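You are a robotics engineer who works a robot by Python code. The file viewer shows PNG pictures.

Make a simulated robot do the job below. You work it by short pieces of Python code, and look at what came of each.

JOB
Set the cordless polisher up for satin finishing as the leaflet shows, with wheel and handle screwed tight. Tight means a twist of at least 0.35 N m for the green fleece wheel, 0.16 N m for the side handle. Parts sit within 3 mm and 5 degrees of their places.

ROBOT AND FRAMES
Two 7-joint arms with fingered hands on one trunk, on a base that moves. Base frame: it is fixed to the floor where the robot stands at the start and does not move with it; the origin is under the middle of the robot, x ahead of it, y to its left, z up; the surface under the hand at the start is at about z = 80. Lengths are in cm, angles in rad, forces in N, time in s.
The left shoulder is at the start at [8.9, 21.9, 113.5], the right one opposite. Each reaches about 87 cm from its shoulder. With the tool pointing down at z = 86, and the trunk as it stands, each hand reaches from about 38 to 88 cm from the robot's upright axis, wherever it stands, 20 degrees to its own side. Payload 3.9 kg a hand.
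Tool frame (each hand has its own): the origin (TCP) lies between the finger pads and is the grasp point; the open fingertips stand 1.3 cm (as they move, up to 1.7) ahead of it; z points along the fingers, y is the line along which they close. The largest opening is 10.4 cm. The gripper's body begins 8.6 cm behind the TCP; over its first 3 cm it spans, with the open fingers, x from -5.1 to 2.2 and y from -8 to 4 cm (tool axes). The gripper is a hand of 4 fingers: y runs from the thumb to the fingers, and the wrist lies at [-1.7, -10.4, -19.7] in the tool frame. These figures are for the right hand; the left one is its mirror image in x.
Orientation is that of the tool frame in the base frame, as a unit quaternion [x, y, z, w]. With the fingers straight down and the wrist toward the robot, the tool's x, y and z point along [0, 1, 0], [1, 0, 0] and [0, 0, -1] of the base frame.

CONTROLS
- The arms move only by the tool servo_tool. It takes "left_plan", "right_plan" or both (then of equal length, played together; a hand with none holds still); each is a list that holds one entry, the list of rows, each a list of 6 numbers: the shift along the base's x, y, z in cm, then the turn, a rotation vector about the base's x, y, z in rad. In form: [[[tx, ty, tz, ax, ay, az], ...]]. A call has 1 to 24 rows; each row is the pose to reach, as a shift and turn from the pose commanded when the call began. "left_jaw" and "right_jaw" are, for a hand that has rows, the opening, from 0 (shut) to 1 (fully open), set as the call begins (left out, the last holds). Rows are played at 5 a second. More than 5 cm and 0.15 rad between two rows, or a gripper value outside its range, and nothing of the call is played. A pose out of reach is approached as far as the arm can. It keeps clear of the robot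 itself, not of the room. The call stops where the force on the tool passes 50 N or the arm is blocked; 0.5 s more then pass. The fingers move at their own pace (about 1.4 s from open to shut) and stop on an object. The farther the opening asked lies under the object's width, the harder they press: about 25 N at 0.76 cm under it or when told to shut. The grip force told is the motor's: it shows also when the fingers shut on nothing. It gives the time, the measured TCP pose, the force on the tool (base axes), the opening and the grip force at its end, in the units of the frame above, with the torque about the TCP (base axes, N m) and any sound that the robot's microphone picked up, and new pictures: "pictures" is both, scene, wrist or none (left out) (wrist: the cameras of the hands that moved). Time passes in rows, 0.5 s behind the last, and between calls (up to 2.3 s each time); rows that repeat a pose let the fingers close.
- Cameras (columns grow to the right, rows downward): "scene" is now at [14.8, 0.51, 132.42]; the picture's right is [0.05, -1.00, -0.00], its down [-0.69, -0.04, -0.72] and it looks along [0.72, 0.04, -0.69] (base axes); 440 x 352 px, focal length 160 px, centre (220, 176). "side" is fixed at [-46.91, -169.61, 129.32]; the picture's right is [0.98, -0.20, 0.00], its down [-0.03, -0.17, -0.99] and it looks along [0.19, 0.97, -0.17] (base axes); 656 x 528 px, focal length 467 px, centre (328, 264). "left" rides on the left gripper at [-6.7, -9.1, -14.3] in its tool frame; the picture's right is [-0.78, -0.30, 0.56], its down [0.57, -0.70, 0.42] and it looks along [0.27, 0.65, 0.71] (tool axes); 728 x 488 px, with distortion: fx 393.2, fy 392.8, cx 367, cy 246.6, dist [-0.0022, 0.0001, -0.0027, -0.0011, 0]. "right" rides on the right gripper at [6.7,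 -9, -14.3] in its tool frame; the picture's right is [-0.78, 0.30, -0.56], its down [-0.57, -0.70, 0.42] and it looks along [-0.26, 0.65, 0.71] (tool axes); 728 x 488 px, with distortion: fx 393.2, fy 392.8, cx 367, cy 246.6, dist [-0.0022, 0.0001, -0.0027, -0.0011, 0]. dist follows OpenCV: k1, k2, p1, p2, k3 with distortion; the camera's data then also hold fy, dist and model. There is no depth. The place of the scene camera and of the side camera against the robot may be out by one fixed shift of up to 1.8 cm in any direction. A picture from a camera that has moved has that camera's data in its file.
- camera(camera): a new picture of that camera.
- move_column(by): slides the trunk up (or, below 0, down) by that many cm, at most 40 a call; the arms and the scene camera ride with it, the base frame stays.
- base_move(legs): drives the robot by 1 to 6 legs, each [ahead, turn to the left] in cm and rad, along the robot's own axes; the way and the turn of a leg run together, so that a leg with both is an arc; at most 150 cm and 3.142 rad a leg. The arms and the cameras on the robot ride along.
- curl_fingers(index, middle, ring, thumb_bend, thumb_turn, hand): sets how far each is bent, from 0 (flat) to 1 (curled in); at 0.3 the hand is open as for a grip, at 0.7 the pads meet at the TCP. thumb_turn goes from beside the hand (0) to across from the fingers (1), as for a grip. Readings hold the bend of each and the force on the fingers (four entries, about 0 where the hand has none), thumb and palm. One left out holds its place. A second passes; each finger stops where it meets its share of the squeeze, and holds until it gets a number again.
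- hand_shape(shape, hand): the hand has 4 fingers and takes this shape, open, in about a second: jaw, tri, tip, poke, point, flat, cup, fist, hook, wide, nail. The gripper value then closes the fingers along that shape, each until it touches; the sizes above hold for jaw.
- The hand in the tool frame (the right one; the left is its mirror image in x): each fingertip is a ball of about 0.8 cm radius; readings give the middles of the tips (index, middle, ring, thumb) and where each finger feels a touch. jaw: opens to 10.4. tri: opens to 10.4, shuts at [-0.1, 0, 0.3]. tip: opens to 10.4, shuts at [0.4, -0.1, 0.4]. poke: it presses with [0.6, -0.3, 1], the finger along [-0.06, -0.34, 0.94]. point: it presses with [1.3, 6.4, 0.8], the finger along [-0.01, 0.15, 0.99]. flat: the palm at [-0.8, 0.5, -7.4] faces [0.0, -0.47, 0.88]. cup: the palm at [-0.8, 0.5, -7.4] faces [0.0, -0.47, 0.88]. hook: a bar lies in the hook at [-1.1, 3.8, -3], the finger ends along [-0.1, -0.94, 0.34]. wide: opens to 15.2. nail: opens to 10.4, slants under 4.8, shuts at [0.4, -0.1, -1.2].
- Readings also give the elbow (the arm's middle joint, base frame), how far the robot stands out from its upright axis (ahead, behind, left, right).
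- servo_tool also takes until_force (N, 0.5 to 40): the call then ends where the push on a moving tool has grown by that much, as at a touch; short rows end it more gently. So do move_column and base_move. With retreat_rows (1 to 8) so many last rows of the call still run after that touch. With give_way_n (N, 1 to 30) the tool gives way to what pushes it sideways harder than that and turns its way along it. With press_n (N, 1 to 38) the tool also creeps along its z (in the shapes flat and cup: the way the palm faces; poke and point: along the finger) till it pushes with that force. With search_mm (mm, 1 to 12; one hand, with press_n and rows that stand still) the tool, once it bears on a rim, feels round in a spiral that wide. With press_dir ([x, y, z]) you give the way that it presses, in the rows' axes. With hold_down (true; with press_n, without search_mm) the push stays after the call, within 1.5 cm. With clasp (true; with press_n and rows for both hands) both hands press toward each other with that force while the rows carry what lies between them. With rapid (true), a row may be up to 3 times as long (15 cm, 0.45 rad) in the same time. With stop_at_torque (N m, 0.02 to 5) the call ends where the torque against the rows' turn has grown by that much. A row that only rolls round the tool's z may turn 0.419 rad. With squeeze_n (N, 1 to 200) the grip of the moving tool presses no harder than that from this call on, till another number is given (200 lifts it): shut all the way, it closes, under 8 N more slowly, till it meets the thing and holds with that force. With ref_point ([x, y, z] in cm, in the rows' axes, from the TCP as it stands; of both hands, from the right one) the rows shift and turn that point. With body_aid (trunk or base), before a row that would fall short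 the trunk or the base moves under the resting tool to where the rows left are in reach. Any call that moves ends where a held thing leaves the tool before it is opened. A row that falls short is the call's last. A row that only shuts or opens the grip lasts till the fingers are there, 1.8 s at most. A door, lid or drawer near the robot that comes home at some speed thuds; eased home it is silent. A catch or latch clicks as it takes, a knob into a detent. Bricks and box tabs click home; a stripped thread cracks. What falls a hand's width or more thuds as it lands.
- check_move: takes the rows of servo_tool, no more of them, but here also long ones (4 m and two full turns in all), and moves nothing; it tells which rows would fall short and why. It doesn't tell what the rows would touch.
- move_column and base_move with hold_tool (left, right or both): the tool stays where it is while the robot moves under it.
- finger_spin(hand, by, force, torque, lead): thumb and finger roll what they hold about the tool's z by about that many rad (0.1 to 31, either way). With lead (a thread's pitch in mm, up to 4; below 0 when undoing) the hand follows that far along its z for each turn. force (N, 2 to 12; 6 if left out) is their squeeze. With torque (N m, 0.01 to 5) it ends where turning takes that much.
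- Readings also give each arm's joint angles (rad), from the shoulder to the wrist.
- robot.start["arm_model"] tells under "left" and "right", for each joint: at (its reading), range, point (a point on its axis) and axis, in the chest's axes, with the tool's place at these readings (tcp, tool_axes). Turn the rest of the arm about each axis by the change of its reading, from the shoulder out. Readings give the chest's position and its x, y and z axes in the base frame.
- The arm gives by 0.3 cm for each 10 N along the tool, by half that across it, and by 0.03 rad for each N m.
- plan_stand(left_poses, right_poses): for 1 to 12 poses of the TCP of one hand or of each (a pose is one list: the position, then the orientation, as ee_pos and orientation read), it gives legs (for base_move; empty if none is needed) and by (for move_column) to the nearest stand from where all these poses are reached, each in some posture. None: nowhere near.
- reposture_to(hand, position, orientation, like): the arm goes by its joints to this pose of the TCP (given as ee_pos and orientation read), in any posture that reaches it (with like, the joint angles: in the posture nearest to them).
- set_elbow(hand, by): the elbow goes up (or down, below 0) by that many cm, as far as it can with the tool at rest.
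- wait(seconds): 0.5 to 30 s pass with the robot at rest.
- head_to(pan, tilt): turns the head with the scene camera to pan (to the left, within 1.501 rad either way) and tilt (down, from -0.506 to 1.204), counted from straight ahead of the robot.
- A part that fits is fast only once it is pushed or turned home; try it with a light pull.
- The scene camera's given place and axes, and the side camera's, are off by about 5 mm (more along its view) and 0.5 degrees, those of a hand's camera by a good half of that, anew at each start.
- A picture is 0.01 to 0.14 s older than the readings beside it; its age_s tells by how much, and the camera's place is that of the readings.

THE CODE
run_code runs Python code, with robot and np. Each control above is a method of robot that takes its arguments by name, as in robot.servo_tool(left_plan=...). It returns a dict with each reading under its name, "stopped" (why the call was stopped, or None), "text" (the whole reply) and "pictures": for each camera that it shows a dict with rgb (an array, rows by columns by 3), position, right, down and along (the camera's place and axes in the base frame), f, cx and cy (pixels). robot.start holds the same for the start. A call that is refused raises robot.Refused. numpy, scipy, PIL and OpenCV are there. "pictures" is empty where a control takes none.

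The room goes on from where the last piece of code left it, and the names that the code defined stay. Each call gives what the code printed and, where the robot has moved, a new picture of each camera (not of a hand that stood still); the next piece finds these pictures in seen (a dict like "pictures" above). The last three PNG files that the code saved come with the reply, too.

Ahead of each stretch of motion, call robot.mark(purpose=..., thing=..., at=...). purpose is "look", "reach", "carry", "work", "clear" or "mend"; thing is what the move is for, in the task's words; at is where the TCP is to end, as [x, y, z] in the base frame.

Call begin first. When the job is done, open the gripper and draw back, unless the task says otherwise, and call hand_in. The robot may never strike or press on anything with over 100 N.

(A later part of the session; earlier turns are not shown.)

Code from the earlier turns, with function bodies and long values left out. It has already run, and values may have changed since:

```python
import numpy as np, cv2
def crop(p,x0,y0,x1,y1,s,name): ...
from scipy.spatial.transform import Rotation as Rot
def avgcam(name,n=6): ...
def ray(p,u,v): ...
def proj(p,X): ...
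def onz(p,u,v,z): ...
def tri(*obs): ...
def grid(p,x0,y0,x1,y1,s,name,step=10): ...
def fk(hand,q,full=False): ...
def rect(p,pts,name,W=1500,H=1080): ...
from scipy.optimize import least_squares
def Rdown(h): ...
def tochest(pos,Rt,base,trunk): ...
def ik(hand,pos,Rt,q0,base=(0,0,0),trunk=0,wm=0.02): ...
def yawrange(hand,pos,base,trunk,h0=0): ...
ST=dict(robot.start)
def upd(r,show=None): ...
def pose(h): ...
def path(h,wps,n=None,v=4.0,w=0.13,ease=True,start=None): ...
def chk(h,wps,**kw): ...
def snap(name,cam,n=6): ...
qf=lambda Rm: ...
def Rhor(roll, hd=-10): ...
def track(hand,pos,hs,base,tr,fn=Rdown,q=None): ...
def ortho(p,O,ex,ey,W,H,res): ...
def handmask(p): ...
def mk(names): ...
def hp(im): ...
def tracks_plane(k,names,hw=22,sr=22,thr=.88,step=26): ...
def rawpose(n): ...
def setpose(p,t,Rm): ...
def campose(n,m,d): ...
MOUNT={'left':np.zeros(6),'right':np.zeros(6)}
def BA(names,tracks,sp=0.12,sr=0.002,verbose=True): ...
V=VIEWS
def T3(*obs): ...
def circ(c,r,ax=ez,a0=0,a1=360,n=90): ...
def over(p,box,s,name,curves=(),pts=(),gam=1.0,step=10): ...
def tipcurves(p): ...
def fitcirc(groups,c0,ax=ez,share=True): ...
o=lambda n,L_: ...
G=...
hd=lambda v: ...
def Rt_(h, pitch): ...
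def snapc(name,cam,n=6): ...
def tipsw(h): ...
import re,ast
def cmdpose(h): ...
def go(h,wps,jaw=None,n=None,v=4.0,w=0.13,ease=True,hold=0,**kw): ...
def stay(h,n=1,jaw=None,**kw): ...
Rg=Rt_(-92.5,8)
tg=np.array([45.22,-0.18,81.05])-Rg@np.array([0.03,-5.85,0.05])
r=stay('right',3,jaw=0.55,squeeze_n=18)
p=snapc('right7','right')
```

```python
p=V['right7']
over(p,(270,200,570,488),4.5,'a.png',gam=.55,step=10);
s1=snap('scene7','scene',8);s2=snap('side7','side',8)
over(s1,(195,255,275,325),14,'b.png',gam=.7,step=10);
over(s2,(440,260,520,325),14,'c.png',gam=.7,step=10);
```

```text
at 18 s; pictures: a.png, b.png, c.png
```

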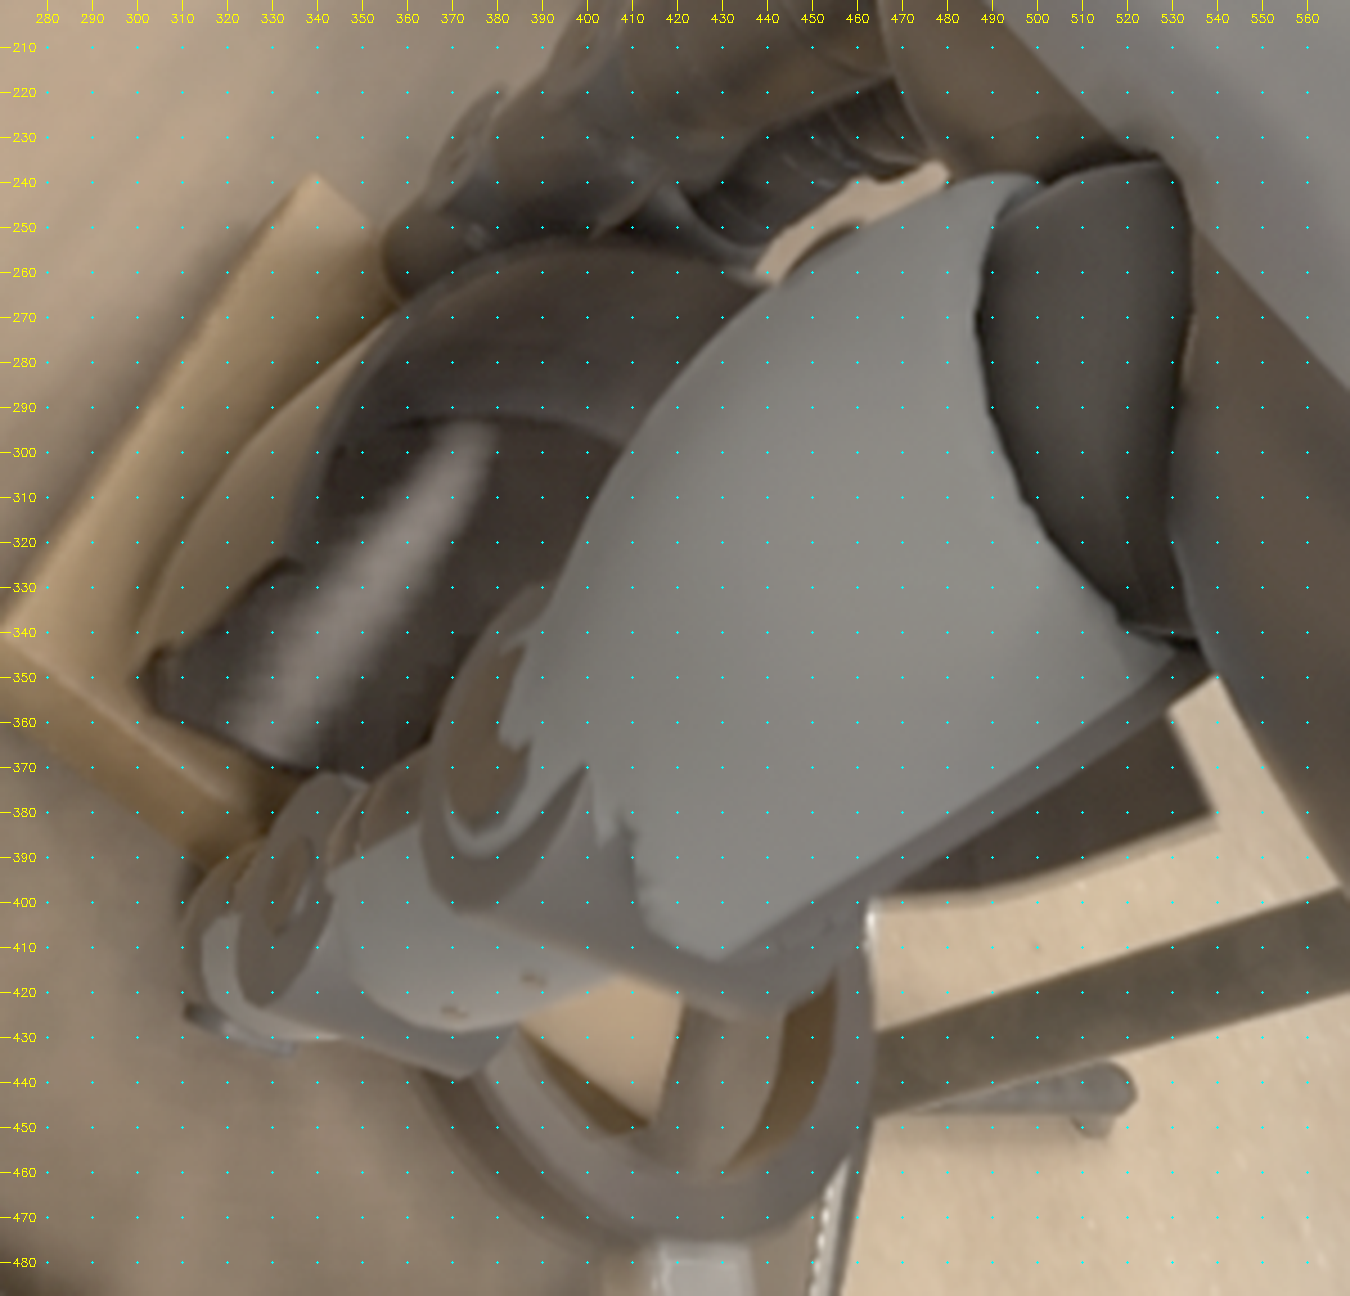

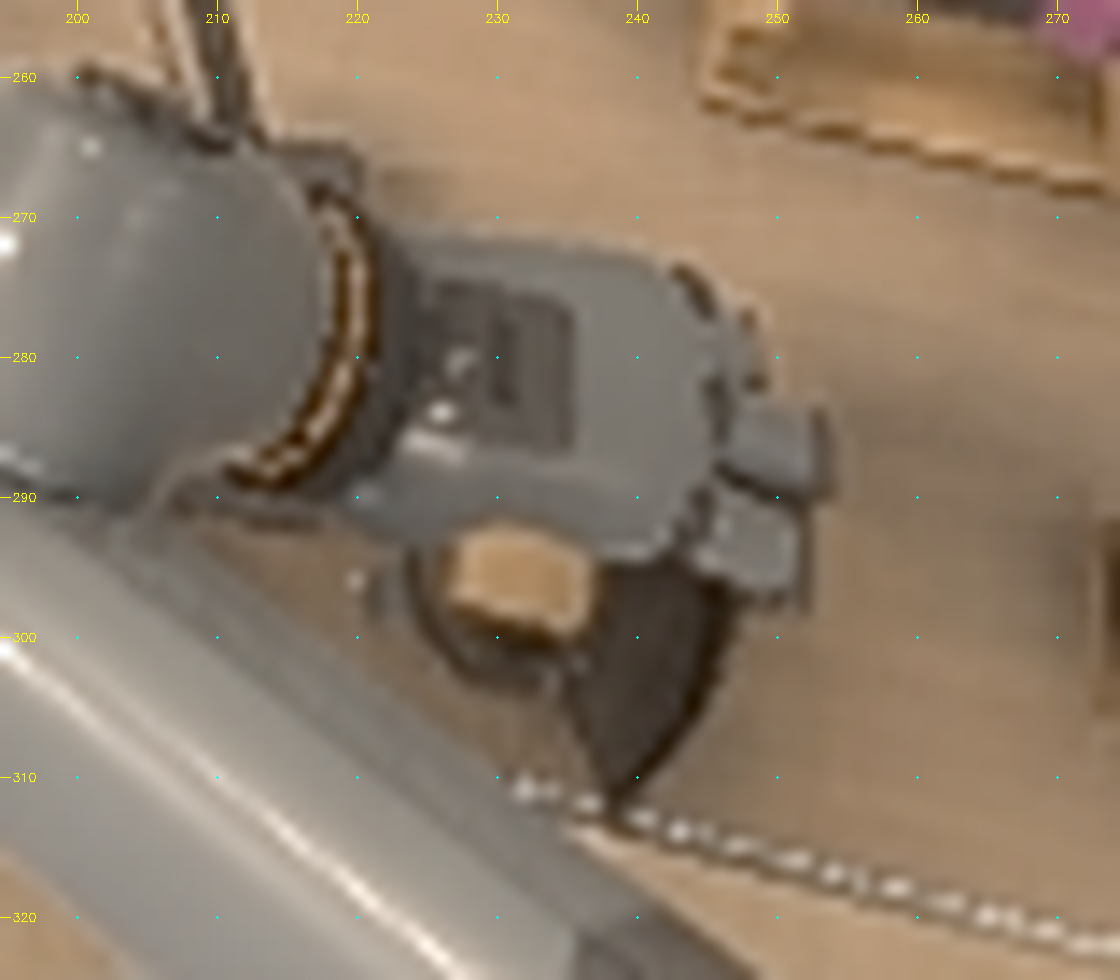

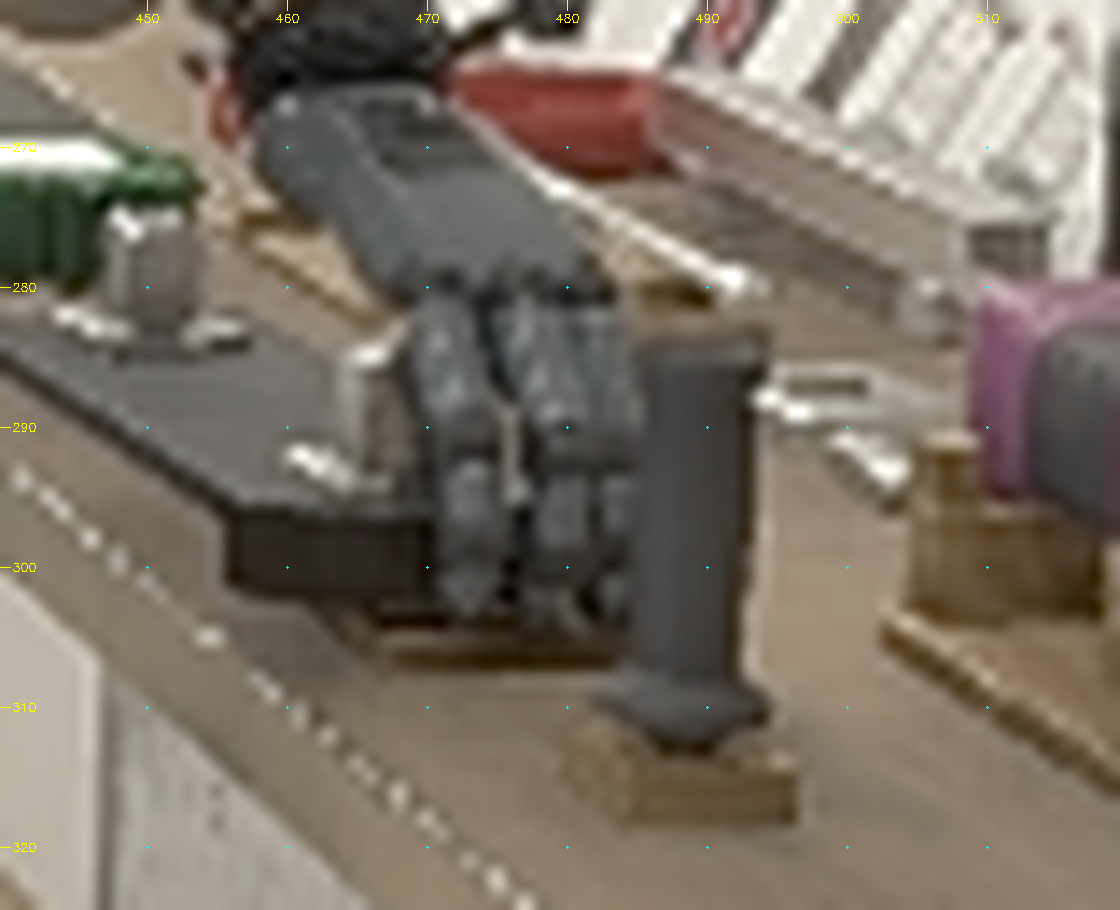

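```python
def arc(r,z,a0=0,a1=360,n=361):
    a=np.radians(np.linspace(a0,a1,n));return np.c_[r*np.cos(a),r*np.sin(a),np.full(n,z)]
def seg(a,b,n=30):return np.linspace(a,b,n)
pol=lambda r,a,z:np.array([r*np.cos(np.radians(a)),r*np.sin(np.radians(a)),z])
GM={'in':arc(2.4,0),'out':arc(2.96,0),'outb':arc(2.96,-.9),'inb':arc(2.4,-.9),'rim':arc(6.12,2.7,-80,80),'floor':arc(5.55,-.15,-80,80),
 'endP':np.vstack([seg(pol(2.96,80,-.2),pol(5.55,80,-.15)),seg(pol(5.55,80,-.15),pol(6.05,80,.3)),seg(pol(6.05,80,.3),pol(6.05,80,2.7))]),
 'endM':np.vstack([seg(pol(2.96,-80,-.2),pol(5.55,-80,-.15)),seg(pol(5.55,-80,-.15),pol(6.05,-80,.3)),seg(pol(6.05,-80,.3),pol(6.05,-80,2.7))]),
 'tab':np.vstack([seg([-2.9,.58,.1],[-4.14,.58,.1]),seg([-4.14,.58,.1],[-4.14,-.58,.1]),seg([-4.14,-.58,.1],[-2.9,-.58,.1])])}
def place(M,t,Rm):return [c@Rm.T+t for c in M.values()]
def fitmodel(M,obs,pts,t0,R0,sp=3,sr=.3,srz=1):
    """obs: (view,curve,[(u,v)..]); pts: (view,X,u,v)"""
    def f(x):
        t=t0+x[:3];Rm=Rot.from_rotvec(x[3:]).as_matrix()@R0;out=[]
        for n,k,L_ in obs:
            uv=proj(V[n],M[k]@Rm.T+t)
            for u,v in L_:
                d=np.linalg.norm(uv-[u,v],axis=1);i=min(d.argmin(),len(uv)-2);tt=uv[i+1]-uv[i]
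                if np.linalg.norm(tt)<1e-9:tt=uv[i]-uv[i-1]
                tt=tt/np.linalg.norm(tt);out.append(tt[0]*(v-uv[i,1])-tt[1]*(u-uv[i,0]))
        for n,X_,u,v in pts:out+=list(proj(V[n],Rm@np.array(X_)+t)[0]-[u,v])
        return np.r_[out,x[:3]/sp,x[3:5]/sr,x[5]/srz]
    s=least_squares(f,np.zeros(6),x_scale=[.1]*3+[.02]*3);x=s.x
    t=t0+x[:3];Rm=Rot.from_rotvec(x[3:]).as_matrix()@R0
    cov=np.linalg.inv(s.jac.T@s.jac)
    print('t',t.round(2),'heading',hd(Rm[:,0]).round(1),'z',Rm[:,2].round(3),'rms',np.sqrt(np.mean(s.fun[:-6]**2)).round(2),'sd',np.sqrt(np.diag(cov)).round(3));return t,Rm
Rz=lambda a:Rot.from_euler('z',a,degrees=True).as_matrix()
tG,RG=fitmodel(GM,[('right7','rim',[(340,297),(350,278),(362,265),(385,253.5),(405,251.5),(425,255),(440,262),(529,357),(535,371)]),
 ('right7','in',[(455.5,420),(453,442),(440,459),(425,462.5),(405,458),(392,446)]),('right7','out',[(464,430),(460,455),(445,471),(425,476)]),('right7','floor',[(370,292),(390,292),(405,297)])],
 [('right7',pol(6.05,80,2.7),333,324),('right7',pol(6.05,-80,2.7),540,383),('right7',[-2.96,.58,.1],415,476),('right7',[-2.96,-.58,.1],436,476)],np.array([41.5,-3,81.5]),Rz(-80))
blk=np.array([[48.85,-2.76,80.62]])
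over(p,(270,200,570,488),4.5,'a.png',place(GM,tG,RG),blk,gam=.55,step=10);
print('block corners',[onz(p,u,v,80.6).round(2) for u,v in[(269,341),(339,238),(414,449)]])
print('table edge',onz(p,463,405,79.5),onz(p,452,480,79.5))
print('far end/near end',[(RG@pol(6.1,a,0)+tG).round(2) for a in(80,40,0,-40,-80)],'tab',(RG@[-4.1,0,0]+tG).round(2))
print(tipsw('right'))
```

```text
t [41.94 -3.13 81.69] heading -73.5 z [ 0.006 -0.006  1.   ] rms 1.02 sd [0.029 0.026 0.033 0.005 0.005 0.005]
block corners [array([48.85, -2.87, 80.6 ]), array([ 47.64, -10.42,  80.6 ]), array([40.86, -1.7 , 80.6 ])]
table edge [36.79815872 -5.9052934  79.5       ] [37.4385703  -1.76141674 79.5       ]
far end/near end [array([48.01, -2.43, 81.65]), array([47.03, -6.49, 81.63]), array([43.68, -8.97, 81.64]), array([39.52, -8.72, 81.66]), array([36.49, -5.85, 81.7 ])] tab [40.78  0.8  81.72]
[[ 46.06  -9.49  81.81]
 [ 43.92  -9.88  82.01]
 [ 41.61 -10.17  82.52]
 [ 45.35  -1.41  80.86]]
at 18 s; pictures: a.png
```

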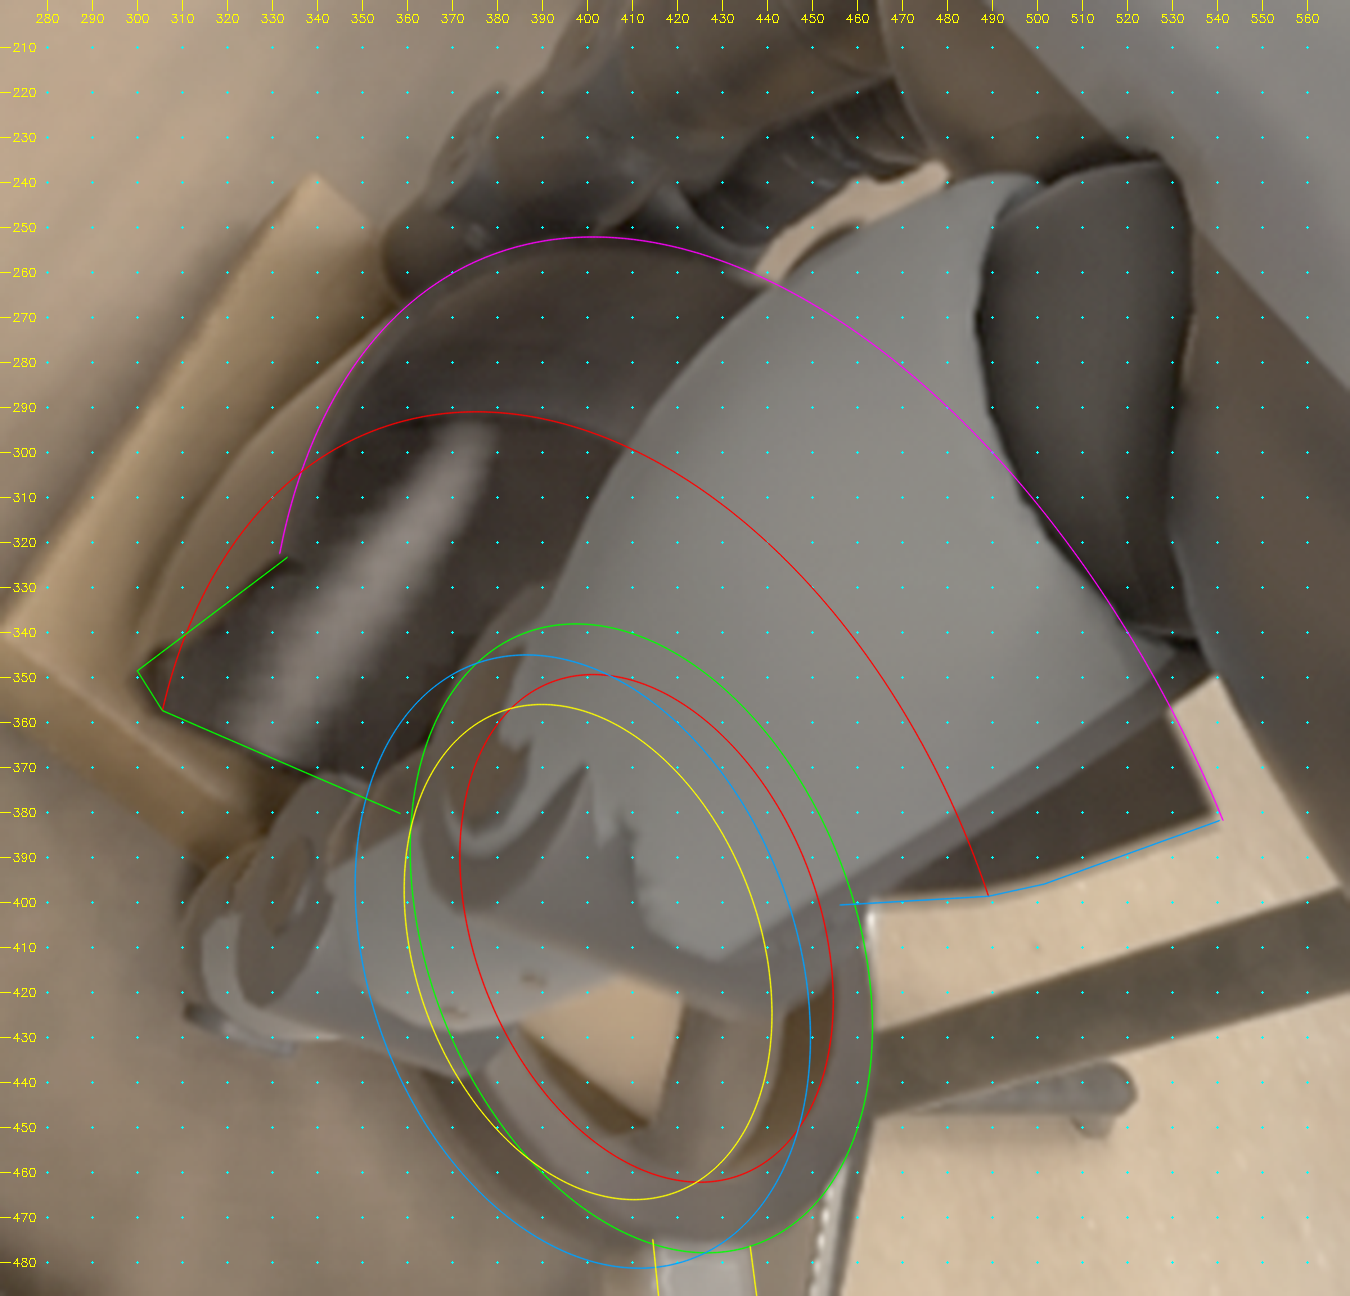

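```python
Rg=Rdown(-80.5);tg=np.r_[tG[:2]+6.0*RG[:2,0],83.25];print(tg)
robot.mark(purpose='mend',thing='guard',at=[float(x) for x in tg])
p0,R0=cmdpose('right')
wps=[(p0+[0,0.1,0.1],R0),(p0+[0,0,2.6],Rt_(-88,4)),((p0+tg)/2+[0,0,2.3],Rt_(-83,1)),(tg+[0,0,.6],Rg)]
chk('right',wps,v=1.3)
rows=path('right',wps,v=1.3,start=(p0,R0));rows=[[0.]*6]+rows
r=upd(robot.servo_tool(right_plan=[rows],right_jaw=0.64,squeeze_n=200),'right')
print(tipsw('right'))
p=snapc('right8','right')
over(p,(200,150,560,488),3.6,'a.png',place(GM,tG,RG)+tipcurves(p),gam=.6,step=20);
```

```text
[43.65255583 -8.87712763 83.25      ]
8 rows: every row is in reach
right fingertips at the last pose, as now bent (base frame): [[45.2, -13.0, 83.2], [43.2, -13.8, 83.5], [41.0, -14.3, 83.8], [42.9, -5.3, 83.3]]
right pos [43.6  -9.06 83.75] y [ 0.163 -0.987  0.005] z [-0.005 -0.006 -1.   ] F [0.5, 0.6, 0.9] T [0.01, 0.03, 0.02] open 9.28 grip 0.0 ff [0.0, 0.0, 0.0, 0.0, 0.1, 0.1]
   tips [[1.19, 5.65, 0.38], [-1.1, 5.6, 0.41], [-3.5, 5.67, -0.03], [0.01, -5.74, 0.18]] q [-0.075, 0.194, -1.089, 1.566, -0.372, -1.88, 2.457] elbow [19.37, -25.36, 111.11]
   stopped: None | t 25.8 base [12.45, 0.26, -0.004] chest [13.01, 0.03, 139.88]
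    ["right joints allow a turn about the tool's z of: [0.698, -6.283]"]
[[ 45.7  -14.44  83.39]
 [ 43.43 -14.77  83.38]
 [ 41.07 -15.23  83.83]
 [ 42.67  -3.4   83.54]]
at 26 s; pictures: scene, right, side, a.png
```

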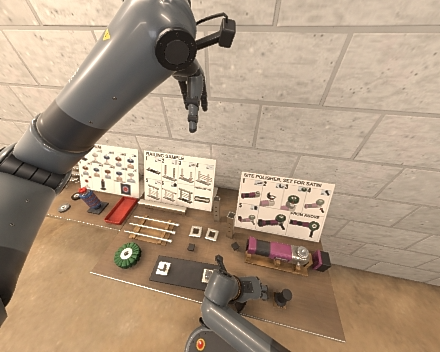

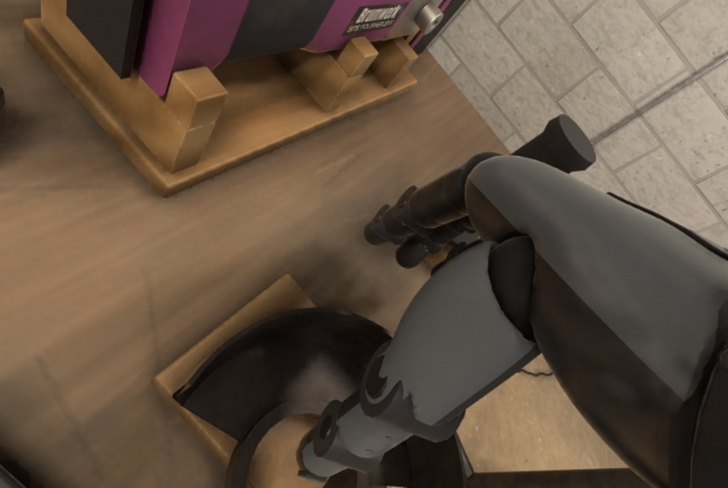

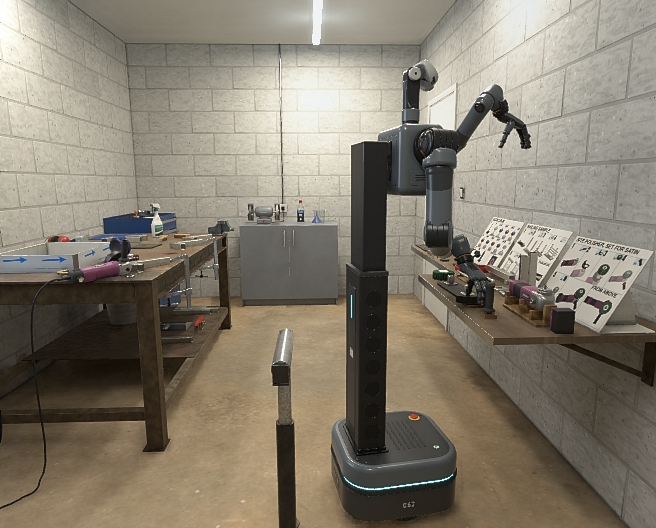

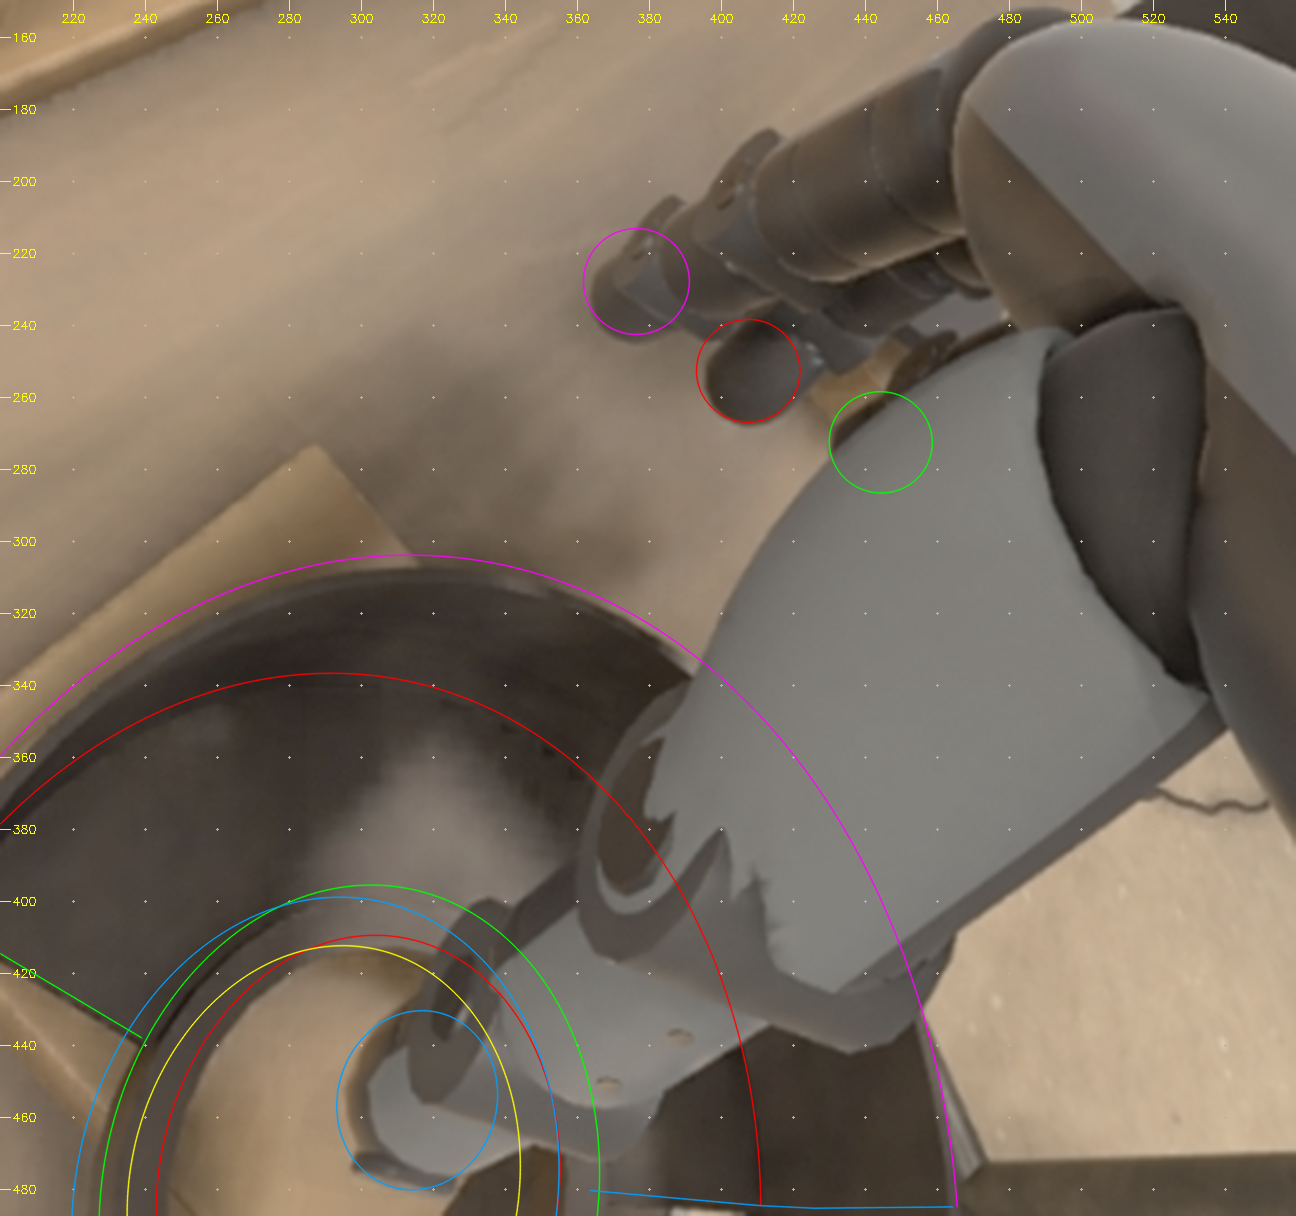

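```python
robot.mark(purpose='reach',thing='guard',at=[float(x) for x in tg])
tg2=tg+[-.03,.1,0]
r=go('right',[(tg2,Rg)],n=2,hold=7,jaw=0.0)
print(tipsw('right'),ST.get('right_touch'))
p=snapc('right9','right')
over(p,(160,200,520,488),3.6,'a.png',place(GM,tG,RG)+tipcurves(p),gam=.6,step=20);
```

```text
right pos [43.53 -8.89 83.34] y [ 0.161 -0.987 -0.002] z [ 0.006  0.002 -1.   ] F [-0.1, 0.3, -0.3] T [-0.02, -0.02, -0.01] open 3.83 grip 0.1 ff [0.0, 0.0, 0.0, 0.0, 0.1, 0.0]
   tips [[0.88, 2.45, 0.37], [-1.1, 2.48, 0.43], [-3.19, 2.52, -0.04], [0.05, -3.11, 0.34]] q [-0.077, 0.19, -1.093, 1.553, -0.375, -1.861, 2.47] elbow [19.41, -25.35, 111.07]
   stopped: None | t 28.1 base [12.45, 0.26, -0.004] chest [13.03, 0.05, 139.88]
    ["right joints allow a turn about the tool's z of: [0.698, -6.283]"]
[[ 44.8  -11.16  82.97]
 [ 42.85 -11.51  82.9 ]
 [ 40.79 -11.89  83.36]
 [ 43.08  -5.81  83.01]] [[1.01, 3.89, 1.24], None, [-3.35, 4.25, -0.06], [-0.04, -3.59, 0.68]]
at 28 s; pictures: scene, right, side, a.png
```

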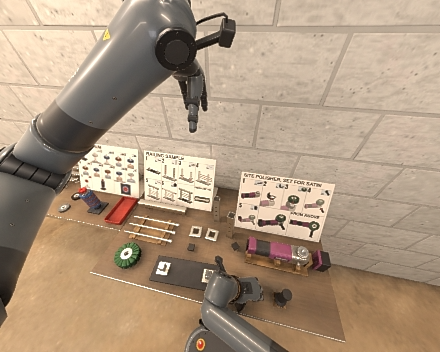

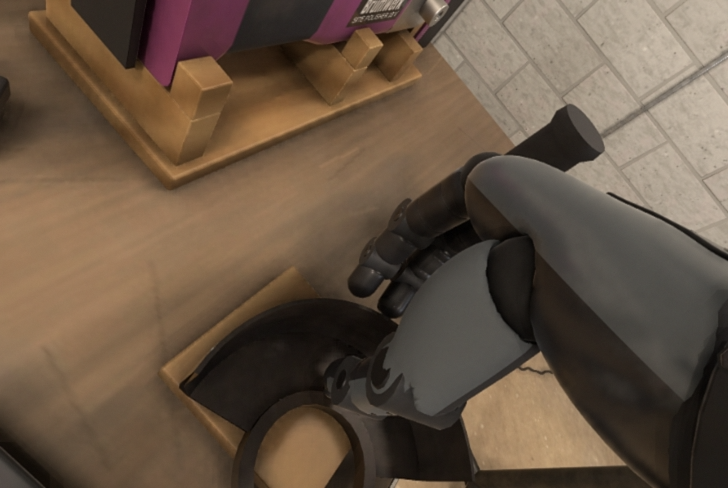

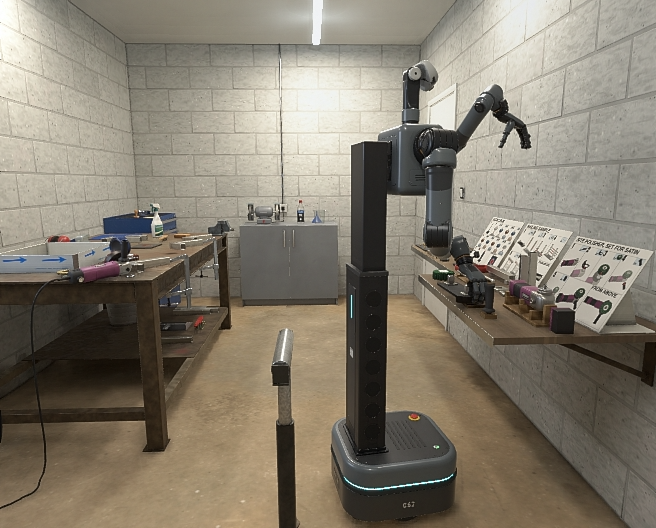

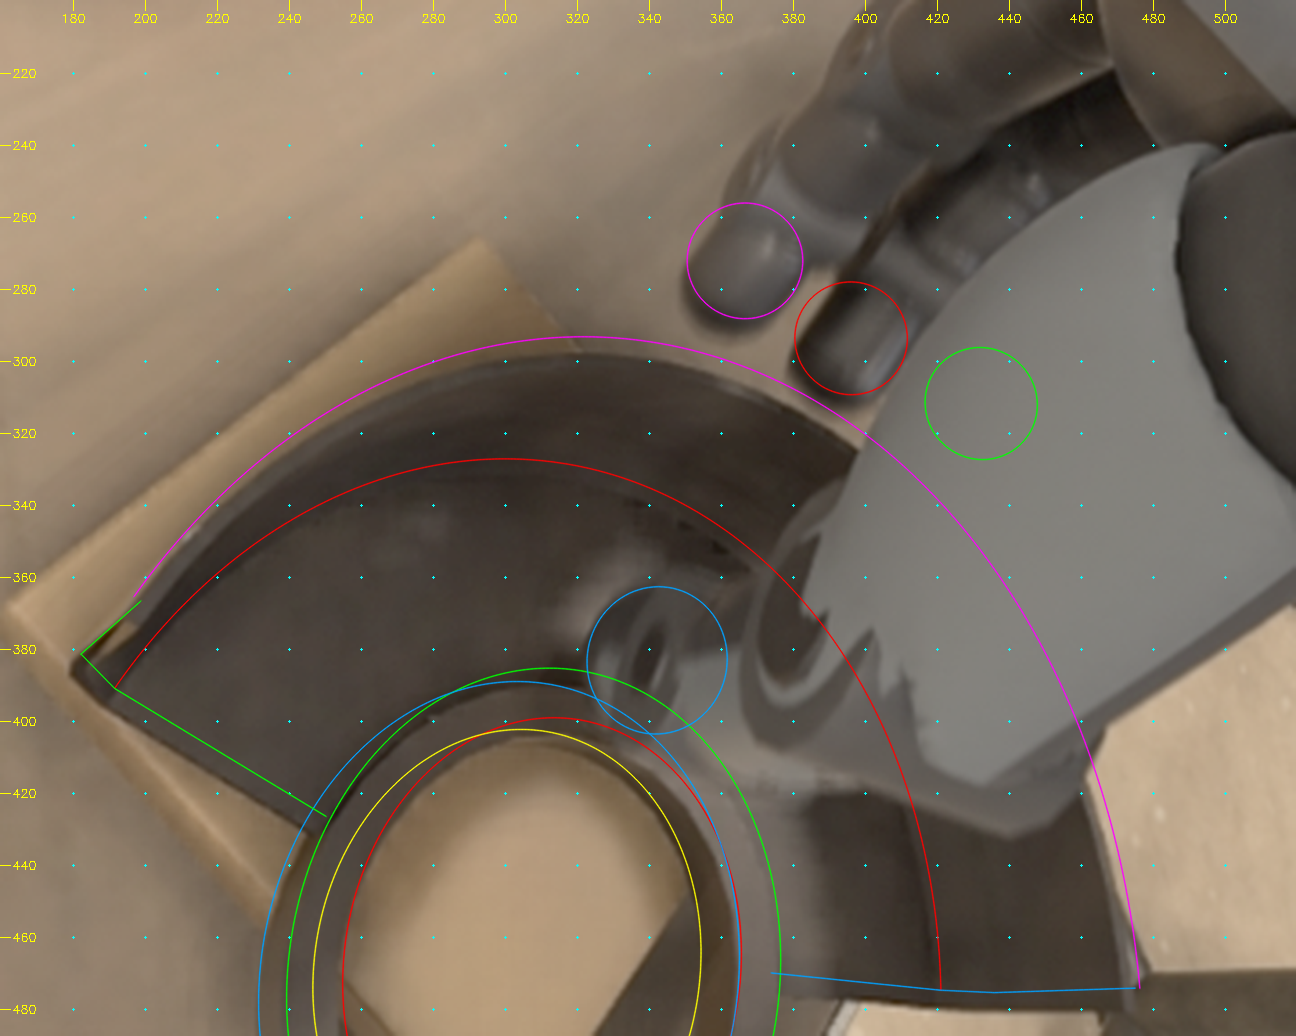

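```python
r=upd(robot.wait(seconds=1.0),'right')
print(tipsw('right'),r.get('right_touch'))
p=snapc('right9','right')
over(p,(160,200,520,488),3.6,'a.png',place(GM,tG,RG)+tipcurves(p),gam=.6,step=20);
```

```text
right pos [43.53 -8.9  83.3 ] y [ 0.161 -0.987 -0.002] z [ 0.006  0.002 -1.   ] F [0.1, -0.3, 0.1] T [-0.04, 0.01, -0.02] open 0.01 grip 25.4 ff [16.7, 5.6, 2.4, 0.1, 24.7, 0.0]
   tips [[0.7, 0.28, 0.39], [-1.08, 0.42, 0.27], [-2.91, 0.09, 0.05], [-0.06, -0.92, 0.27]] q [-0.077, 0.19, -1.094, 1.552, -0.375, -1.861, 2.471] elbow [19.41, -25.35, 111.07]
   stopped: None | t 30.3 base [12.45, 0.26, -0.004] chest [13.03, 0.05, 139.88]
[[44.27 -9.06 82.91]
 [42.53 -9.49 83.02]
 [40.67 -9.46 83.23]
 [43.32 -8.   83.03]] [[0.6, -0.24, 0.47], [-1.08, -0.11, 0.28], [-2.69, -0.45, 0.05], [-0.06, -0.45, 0.24]]
at 30 s; pictures: scene, right, side, a.png
```

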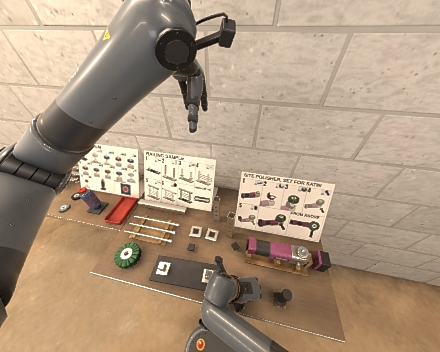

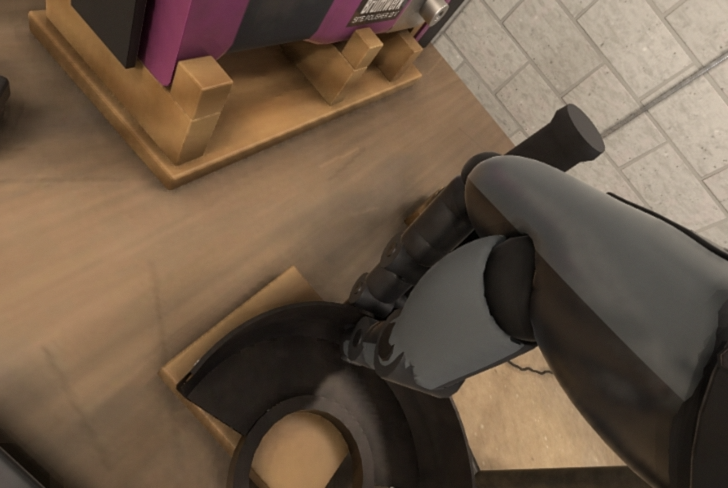

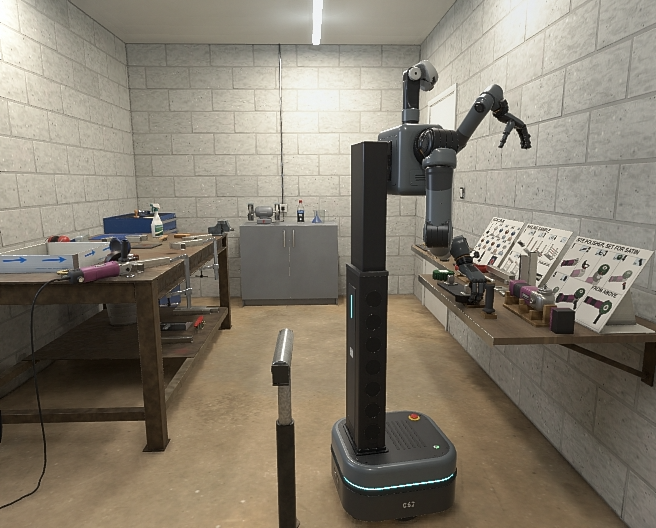

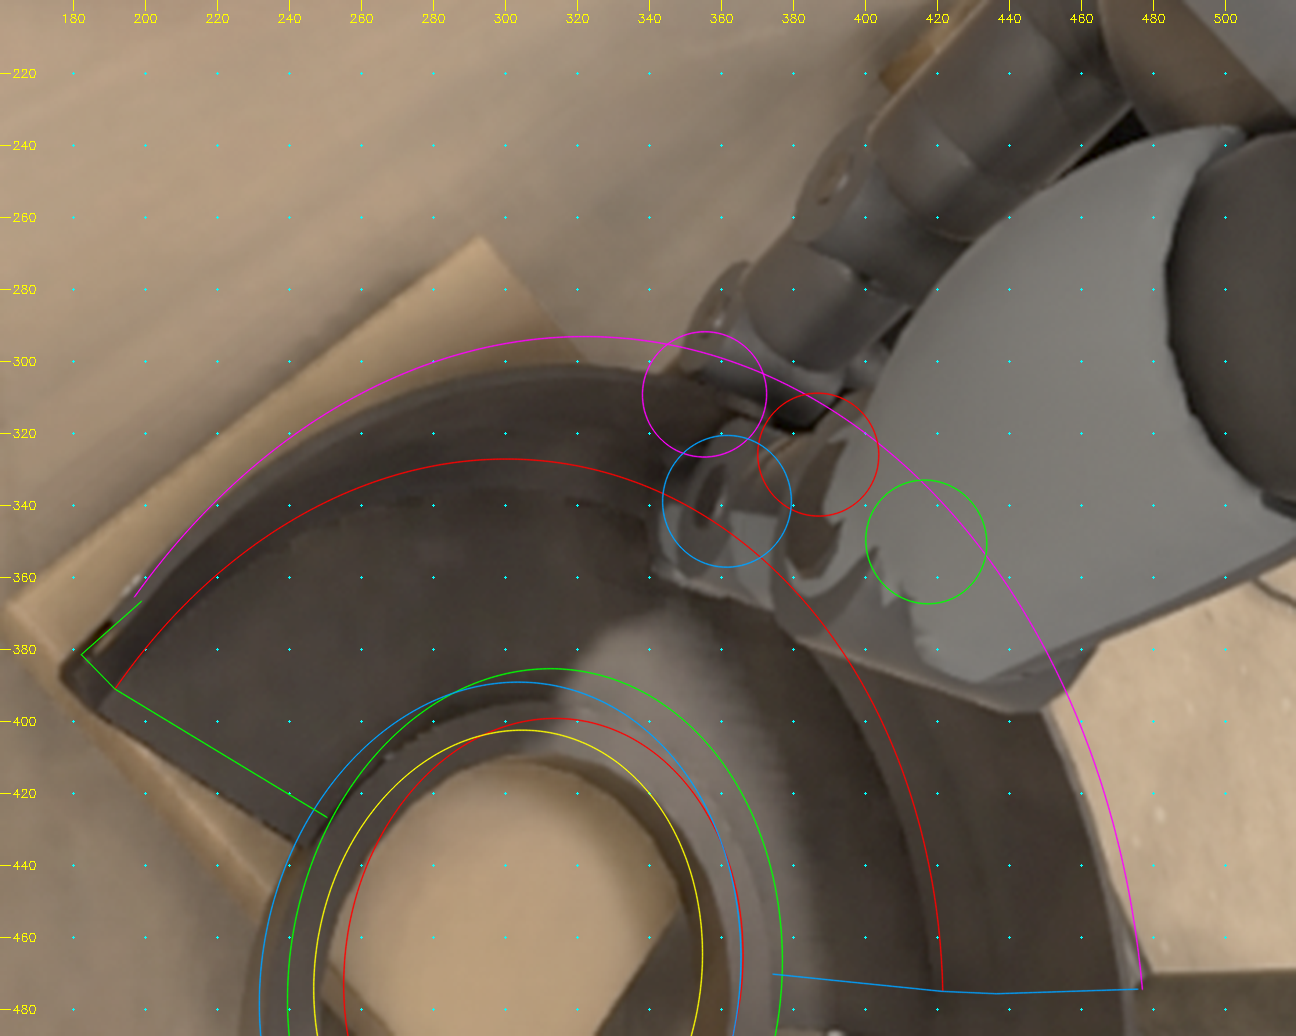

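```python
robot.mark(purpose='carry',thing='guard',at=[56.9,-25.9,92.7])
p0,R0=cmdpose('right')
wps=[(p0+[0,0,2],R0),(p0+[2.0,-1,9],Rdown(-62))]
chk('right',wps,v=2.5)
r=go('right',wps,v=2.5)
print(r.get('right_touch'))
p=snapc('right10','right')
# guard in the tool frame as gripped
pa,Ra=V['right9']['tcp'],V['right9']['Rt']
gt=Ra.T@(tG+[0,.35,0]-pa);gR=Ra.T@RG
over(p,(160,260,500,488),4.2,'a.png',place(GM,p['tcp']+p['Rt']@gt,p['Rt']@gR),gam=.6,step=10);
```

```text
6 rows: every row is in reach
right fingertips at the last pose, as now bent (base frame): [[46.5, -9.6, 91.9], [44.9, -10.5, 92.0], [43.2, -11.1, 92.3], [45.3, -8.8, 92.0]]
right pos [45.92 -9.78 92.33] y [ 0.466 -0.885 -0.   ] z [-0.002 -0.    -1.   ] F [0.4, 0.8, -2.1] T [-0.03, 0.0, 0.02] open 0.01 grip 25.7 ff [17.3, 5.4, 2.5, 0.0, 25.5, 0.0]
   tips [[0.7, 0.28, 0.39], [-1.08, 0.42, 0.27], [-2.94, -0.1, 0.06], [-0.09, -0.9, 0.13]] q [-0.028, 0.37, -1.136, 1.913, -0.403, -1.946, 2.136] elbow [20.64, -30.26, 112.01]
   stopped: None | t 32.0 base [12.45, 0.26, -0.004] chest [13.02, 0.04, 139.86]
    ["right joints allow a turn about the tool's z of: [0.524, -5.585]"]
[[0.58, -0.21, 0.35], [-1.08, -0.1, 0.3], [-2.63, -0.42, -0.02], [0.0, -0.38, 0.19]]
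at 32 s; pictures: scene, right, side, a.png
```

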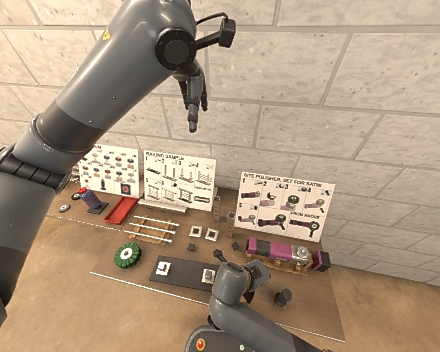

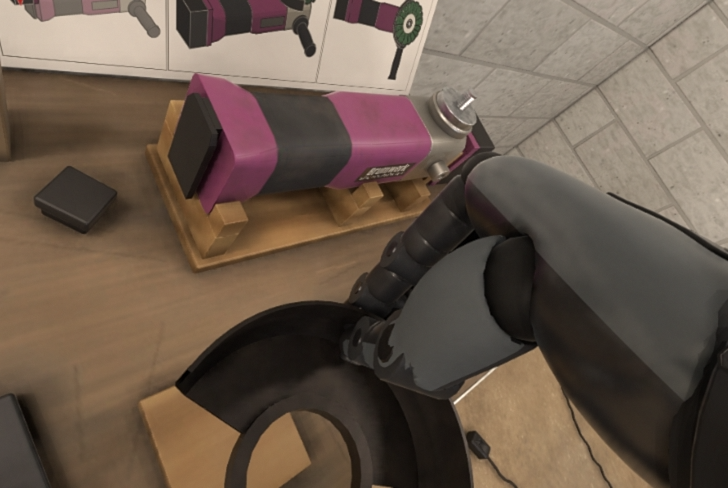

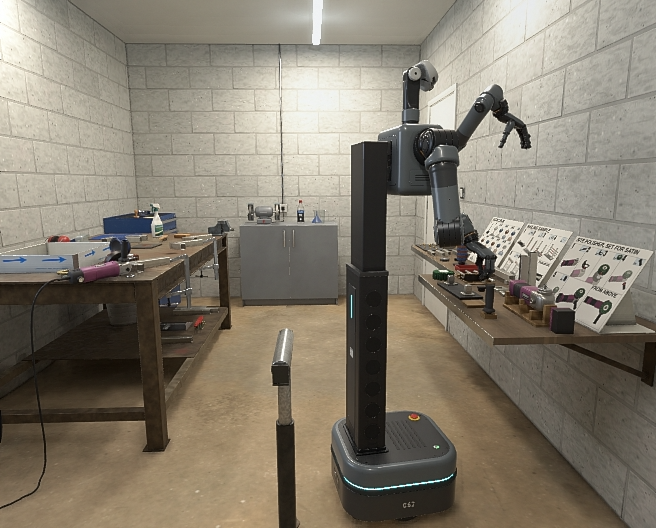

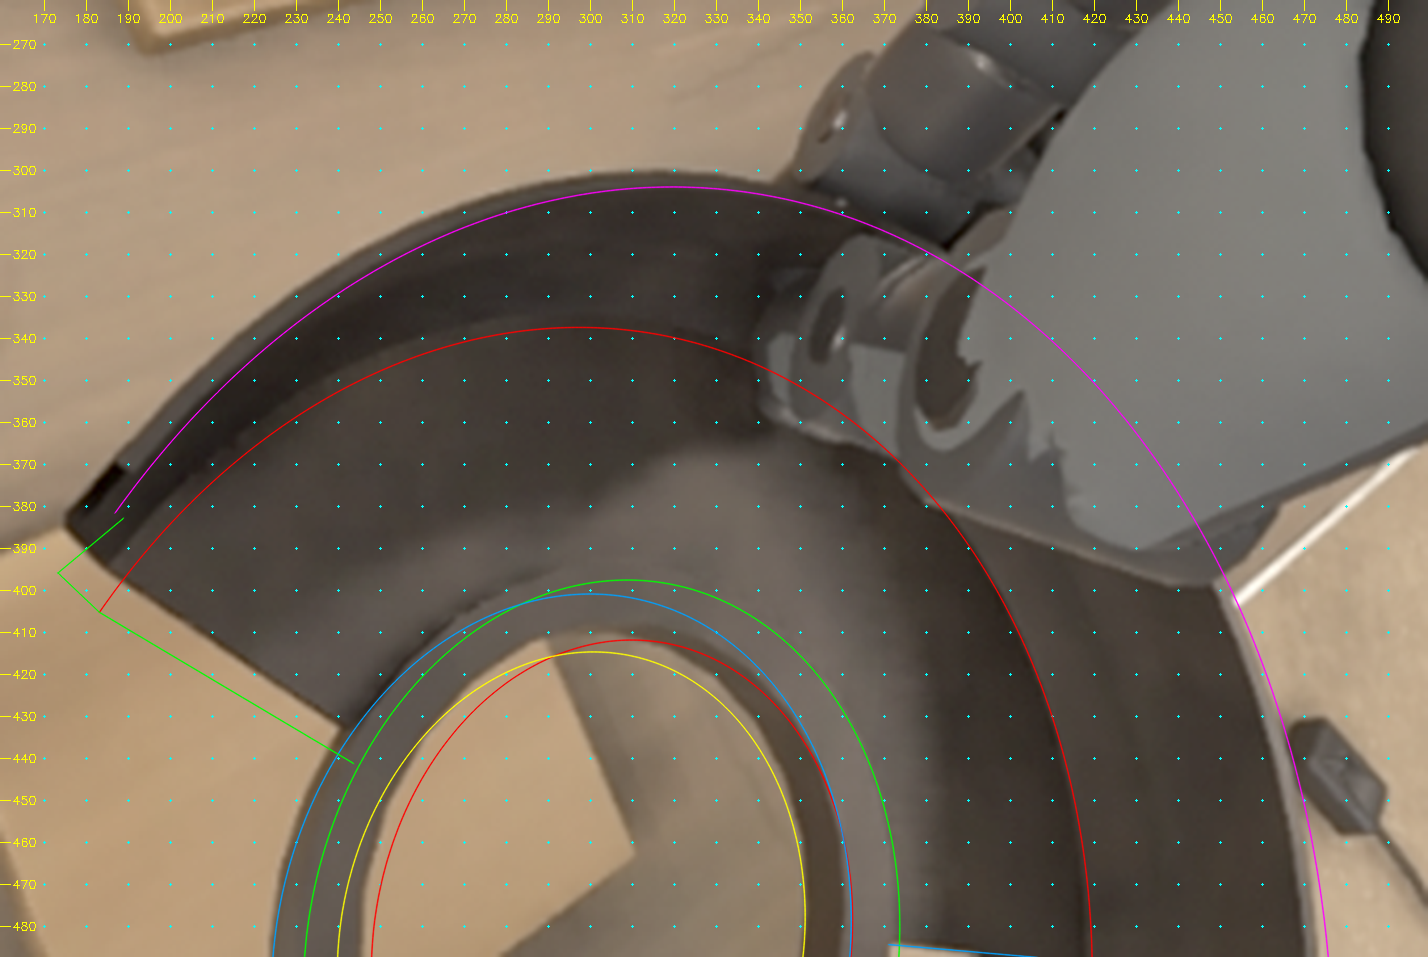

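```python
# fixed camera-in-tool transforms (mean over all views)
CT={}
for h in('left','right'):
    ns=[n for n in V if V[n]['cam']==h]
    t=np.mean([V[n]['Rt'].T@(rawpose(n)[0]-V[n]['tcp']) for n in ns],0);Rm=Rot.from_matrix([V[n]['Rt'].T@rawpose(n)[1] for n in ns]).mean().as_matrix()
    CT[h]=(t,Rm);print(h,len(ns),t.round(2))
def toolpose(n):
    p=V[n];h=p['cam'];t,Rm=CT[h];m=MOUNT[h];t=t+Rm@m[:3];Rm=Rm@Rot.from_rotvec(m[3:]).as_matrix()
    Rc=np.c_[p['right'],p['down'],p['along']];Rw=Rc@Rm.T;return p['position']-Rw@t,Rw
a,b=toolpose('right10');print(a,cmdpose('right')[0],pose('right')[0])
obs=[('right10','rim',[(210,346),(240,320.5),(270,306.5),(300,300.5),(320,300),(340,302.5),(465.5,440),(473,480)]),
 ('right10','in',[(245.7,480),(250,455),(265,427),(289,411.5),(305,409.5),(350,441),(360,480)]),('right10','out',[(224.5,480),(230,455),(241,433)]),
 ('right10','endP',[(235,429),(210,411),(192,398.5)]),('right10','endM',[(375,485),(390,486.5)])]
t1,R1=fitmodel(GM,obs,[('right10',pol(6.12,80,2.7),187,368.5),('right10',pol(6.12,80,.3),174.5,384)],a+b@gt,b@gR,sp=.5,sr=.1)
gt,gR=b.T@(t1-a),b.T@R1;print('in tool',gt.round(2),gR.round(3))
over(p,(160,260,500,488),4.2,'a.png',place(GM,t1,R1),gam=.6,step=10);
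SP=np.array([55.96,-31.73,0]);U=-98.8
def tool_for(t,Rm,ot,oR):
    Rw=Rm@oR.T;return t-Rw@ot,Rw
pe,Re=tool_for(SP+[0,0,96.0],Rz(U+180),gt,gR);print(pe,hd(Re[:,1]),Re[:,2])
wps=[((49,-14,99.5),Rdown(-25)),((54,-22,100.5),Rdown(35)),(pe,Re)]
chk('right',wps)
```

```text
left 4 [ -6.67  -9.16 -14.13]
right 11 [  6.7   -9.07 -14.31]
[45.99092915 -9.80207009 92.34353923] [45.66468673 -9.76910421 92.28580877] [45.92 -9.78 92.33]
t [42.68 -4.46 90.66] heading -57.8 z [0.022 0.014 1.   ] rms 1.33 sd [0.015 0.032 0.064 0.01  0.012 0.004]
in tool [-0.41 -6.27  1.69] [[ 0.074  0.997  0.026]
 [ 0.997 -0.073 -0.003]
 [-0.001  0.026 -1.   ]]
[ 57.0106664  -25.53526166  97.68371871] 76.98681122597748 [-0.02572587  0.00282161 -0.99966505]
21 rows: every row is in reach
right fingertips at the last pose, as now bent (base frame): [[56.1, -25.1, 97.2], [57.9, -25.4, 97.3], [59.5, -26.2, 97.6], [56.5, -26.4, 97.4]]
at 32 s; pictures: scene, side, a.png
```

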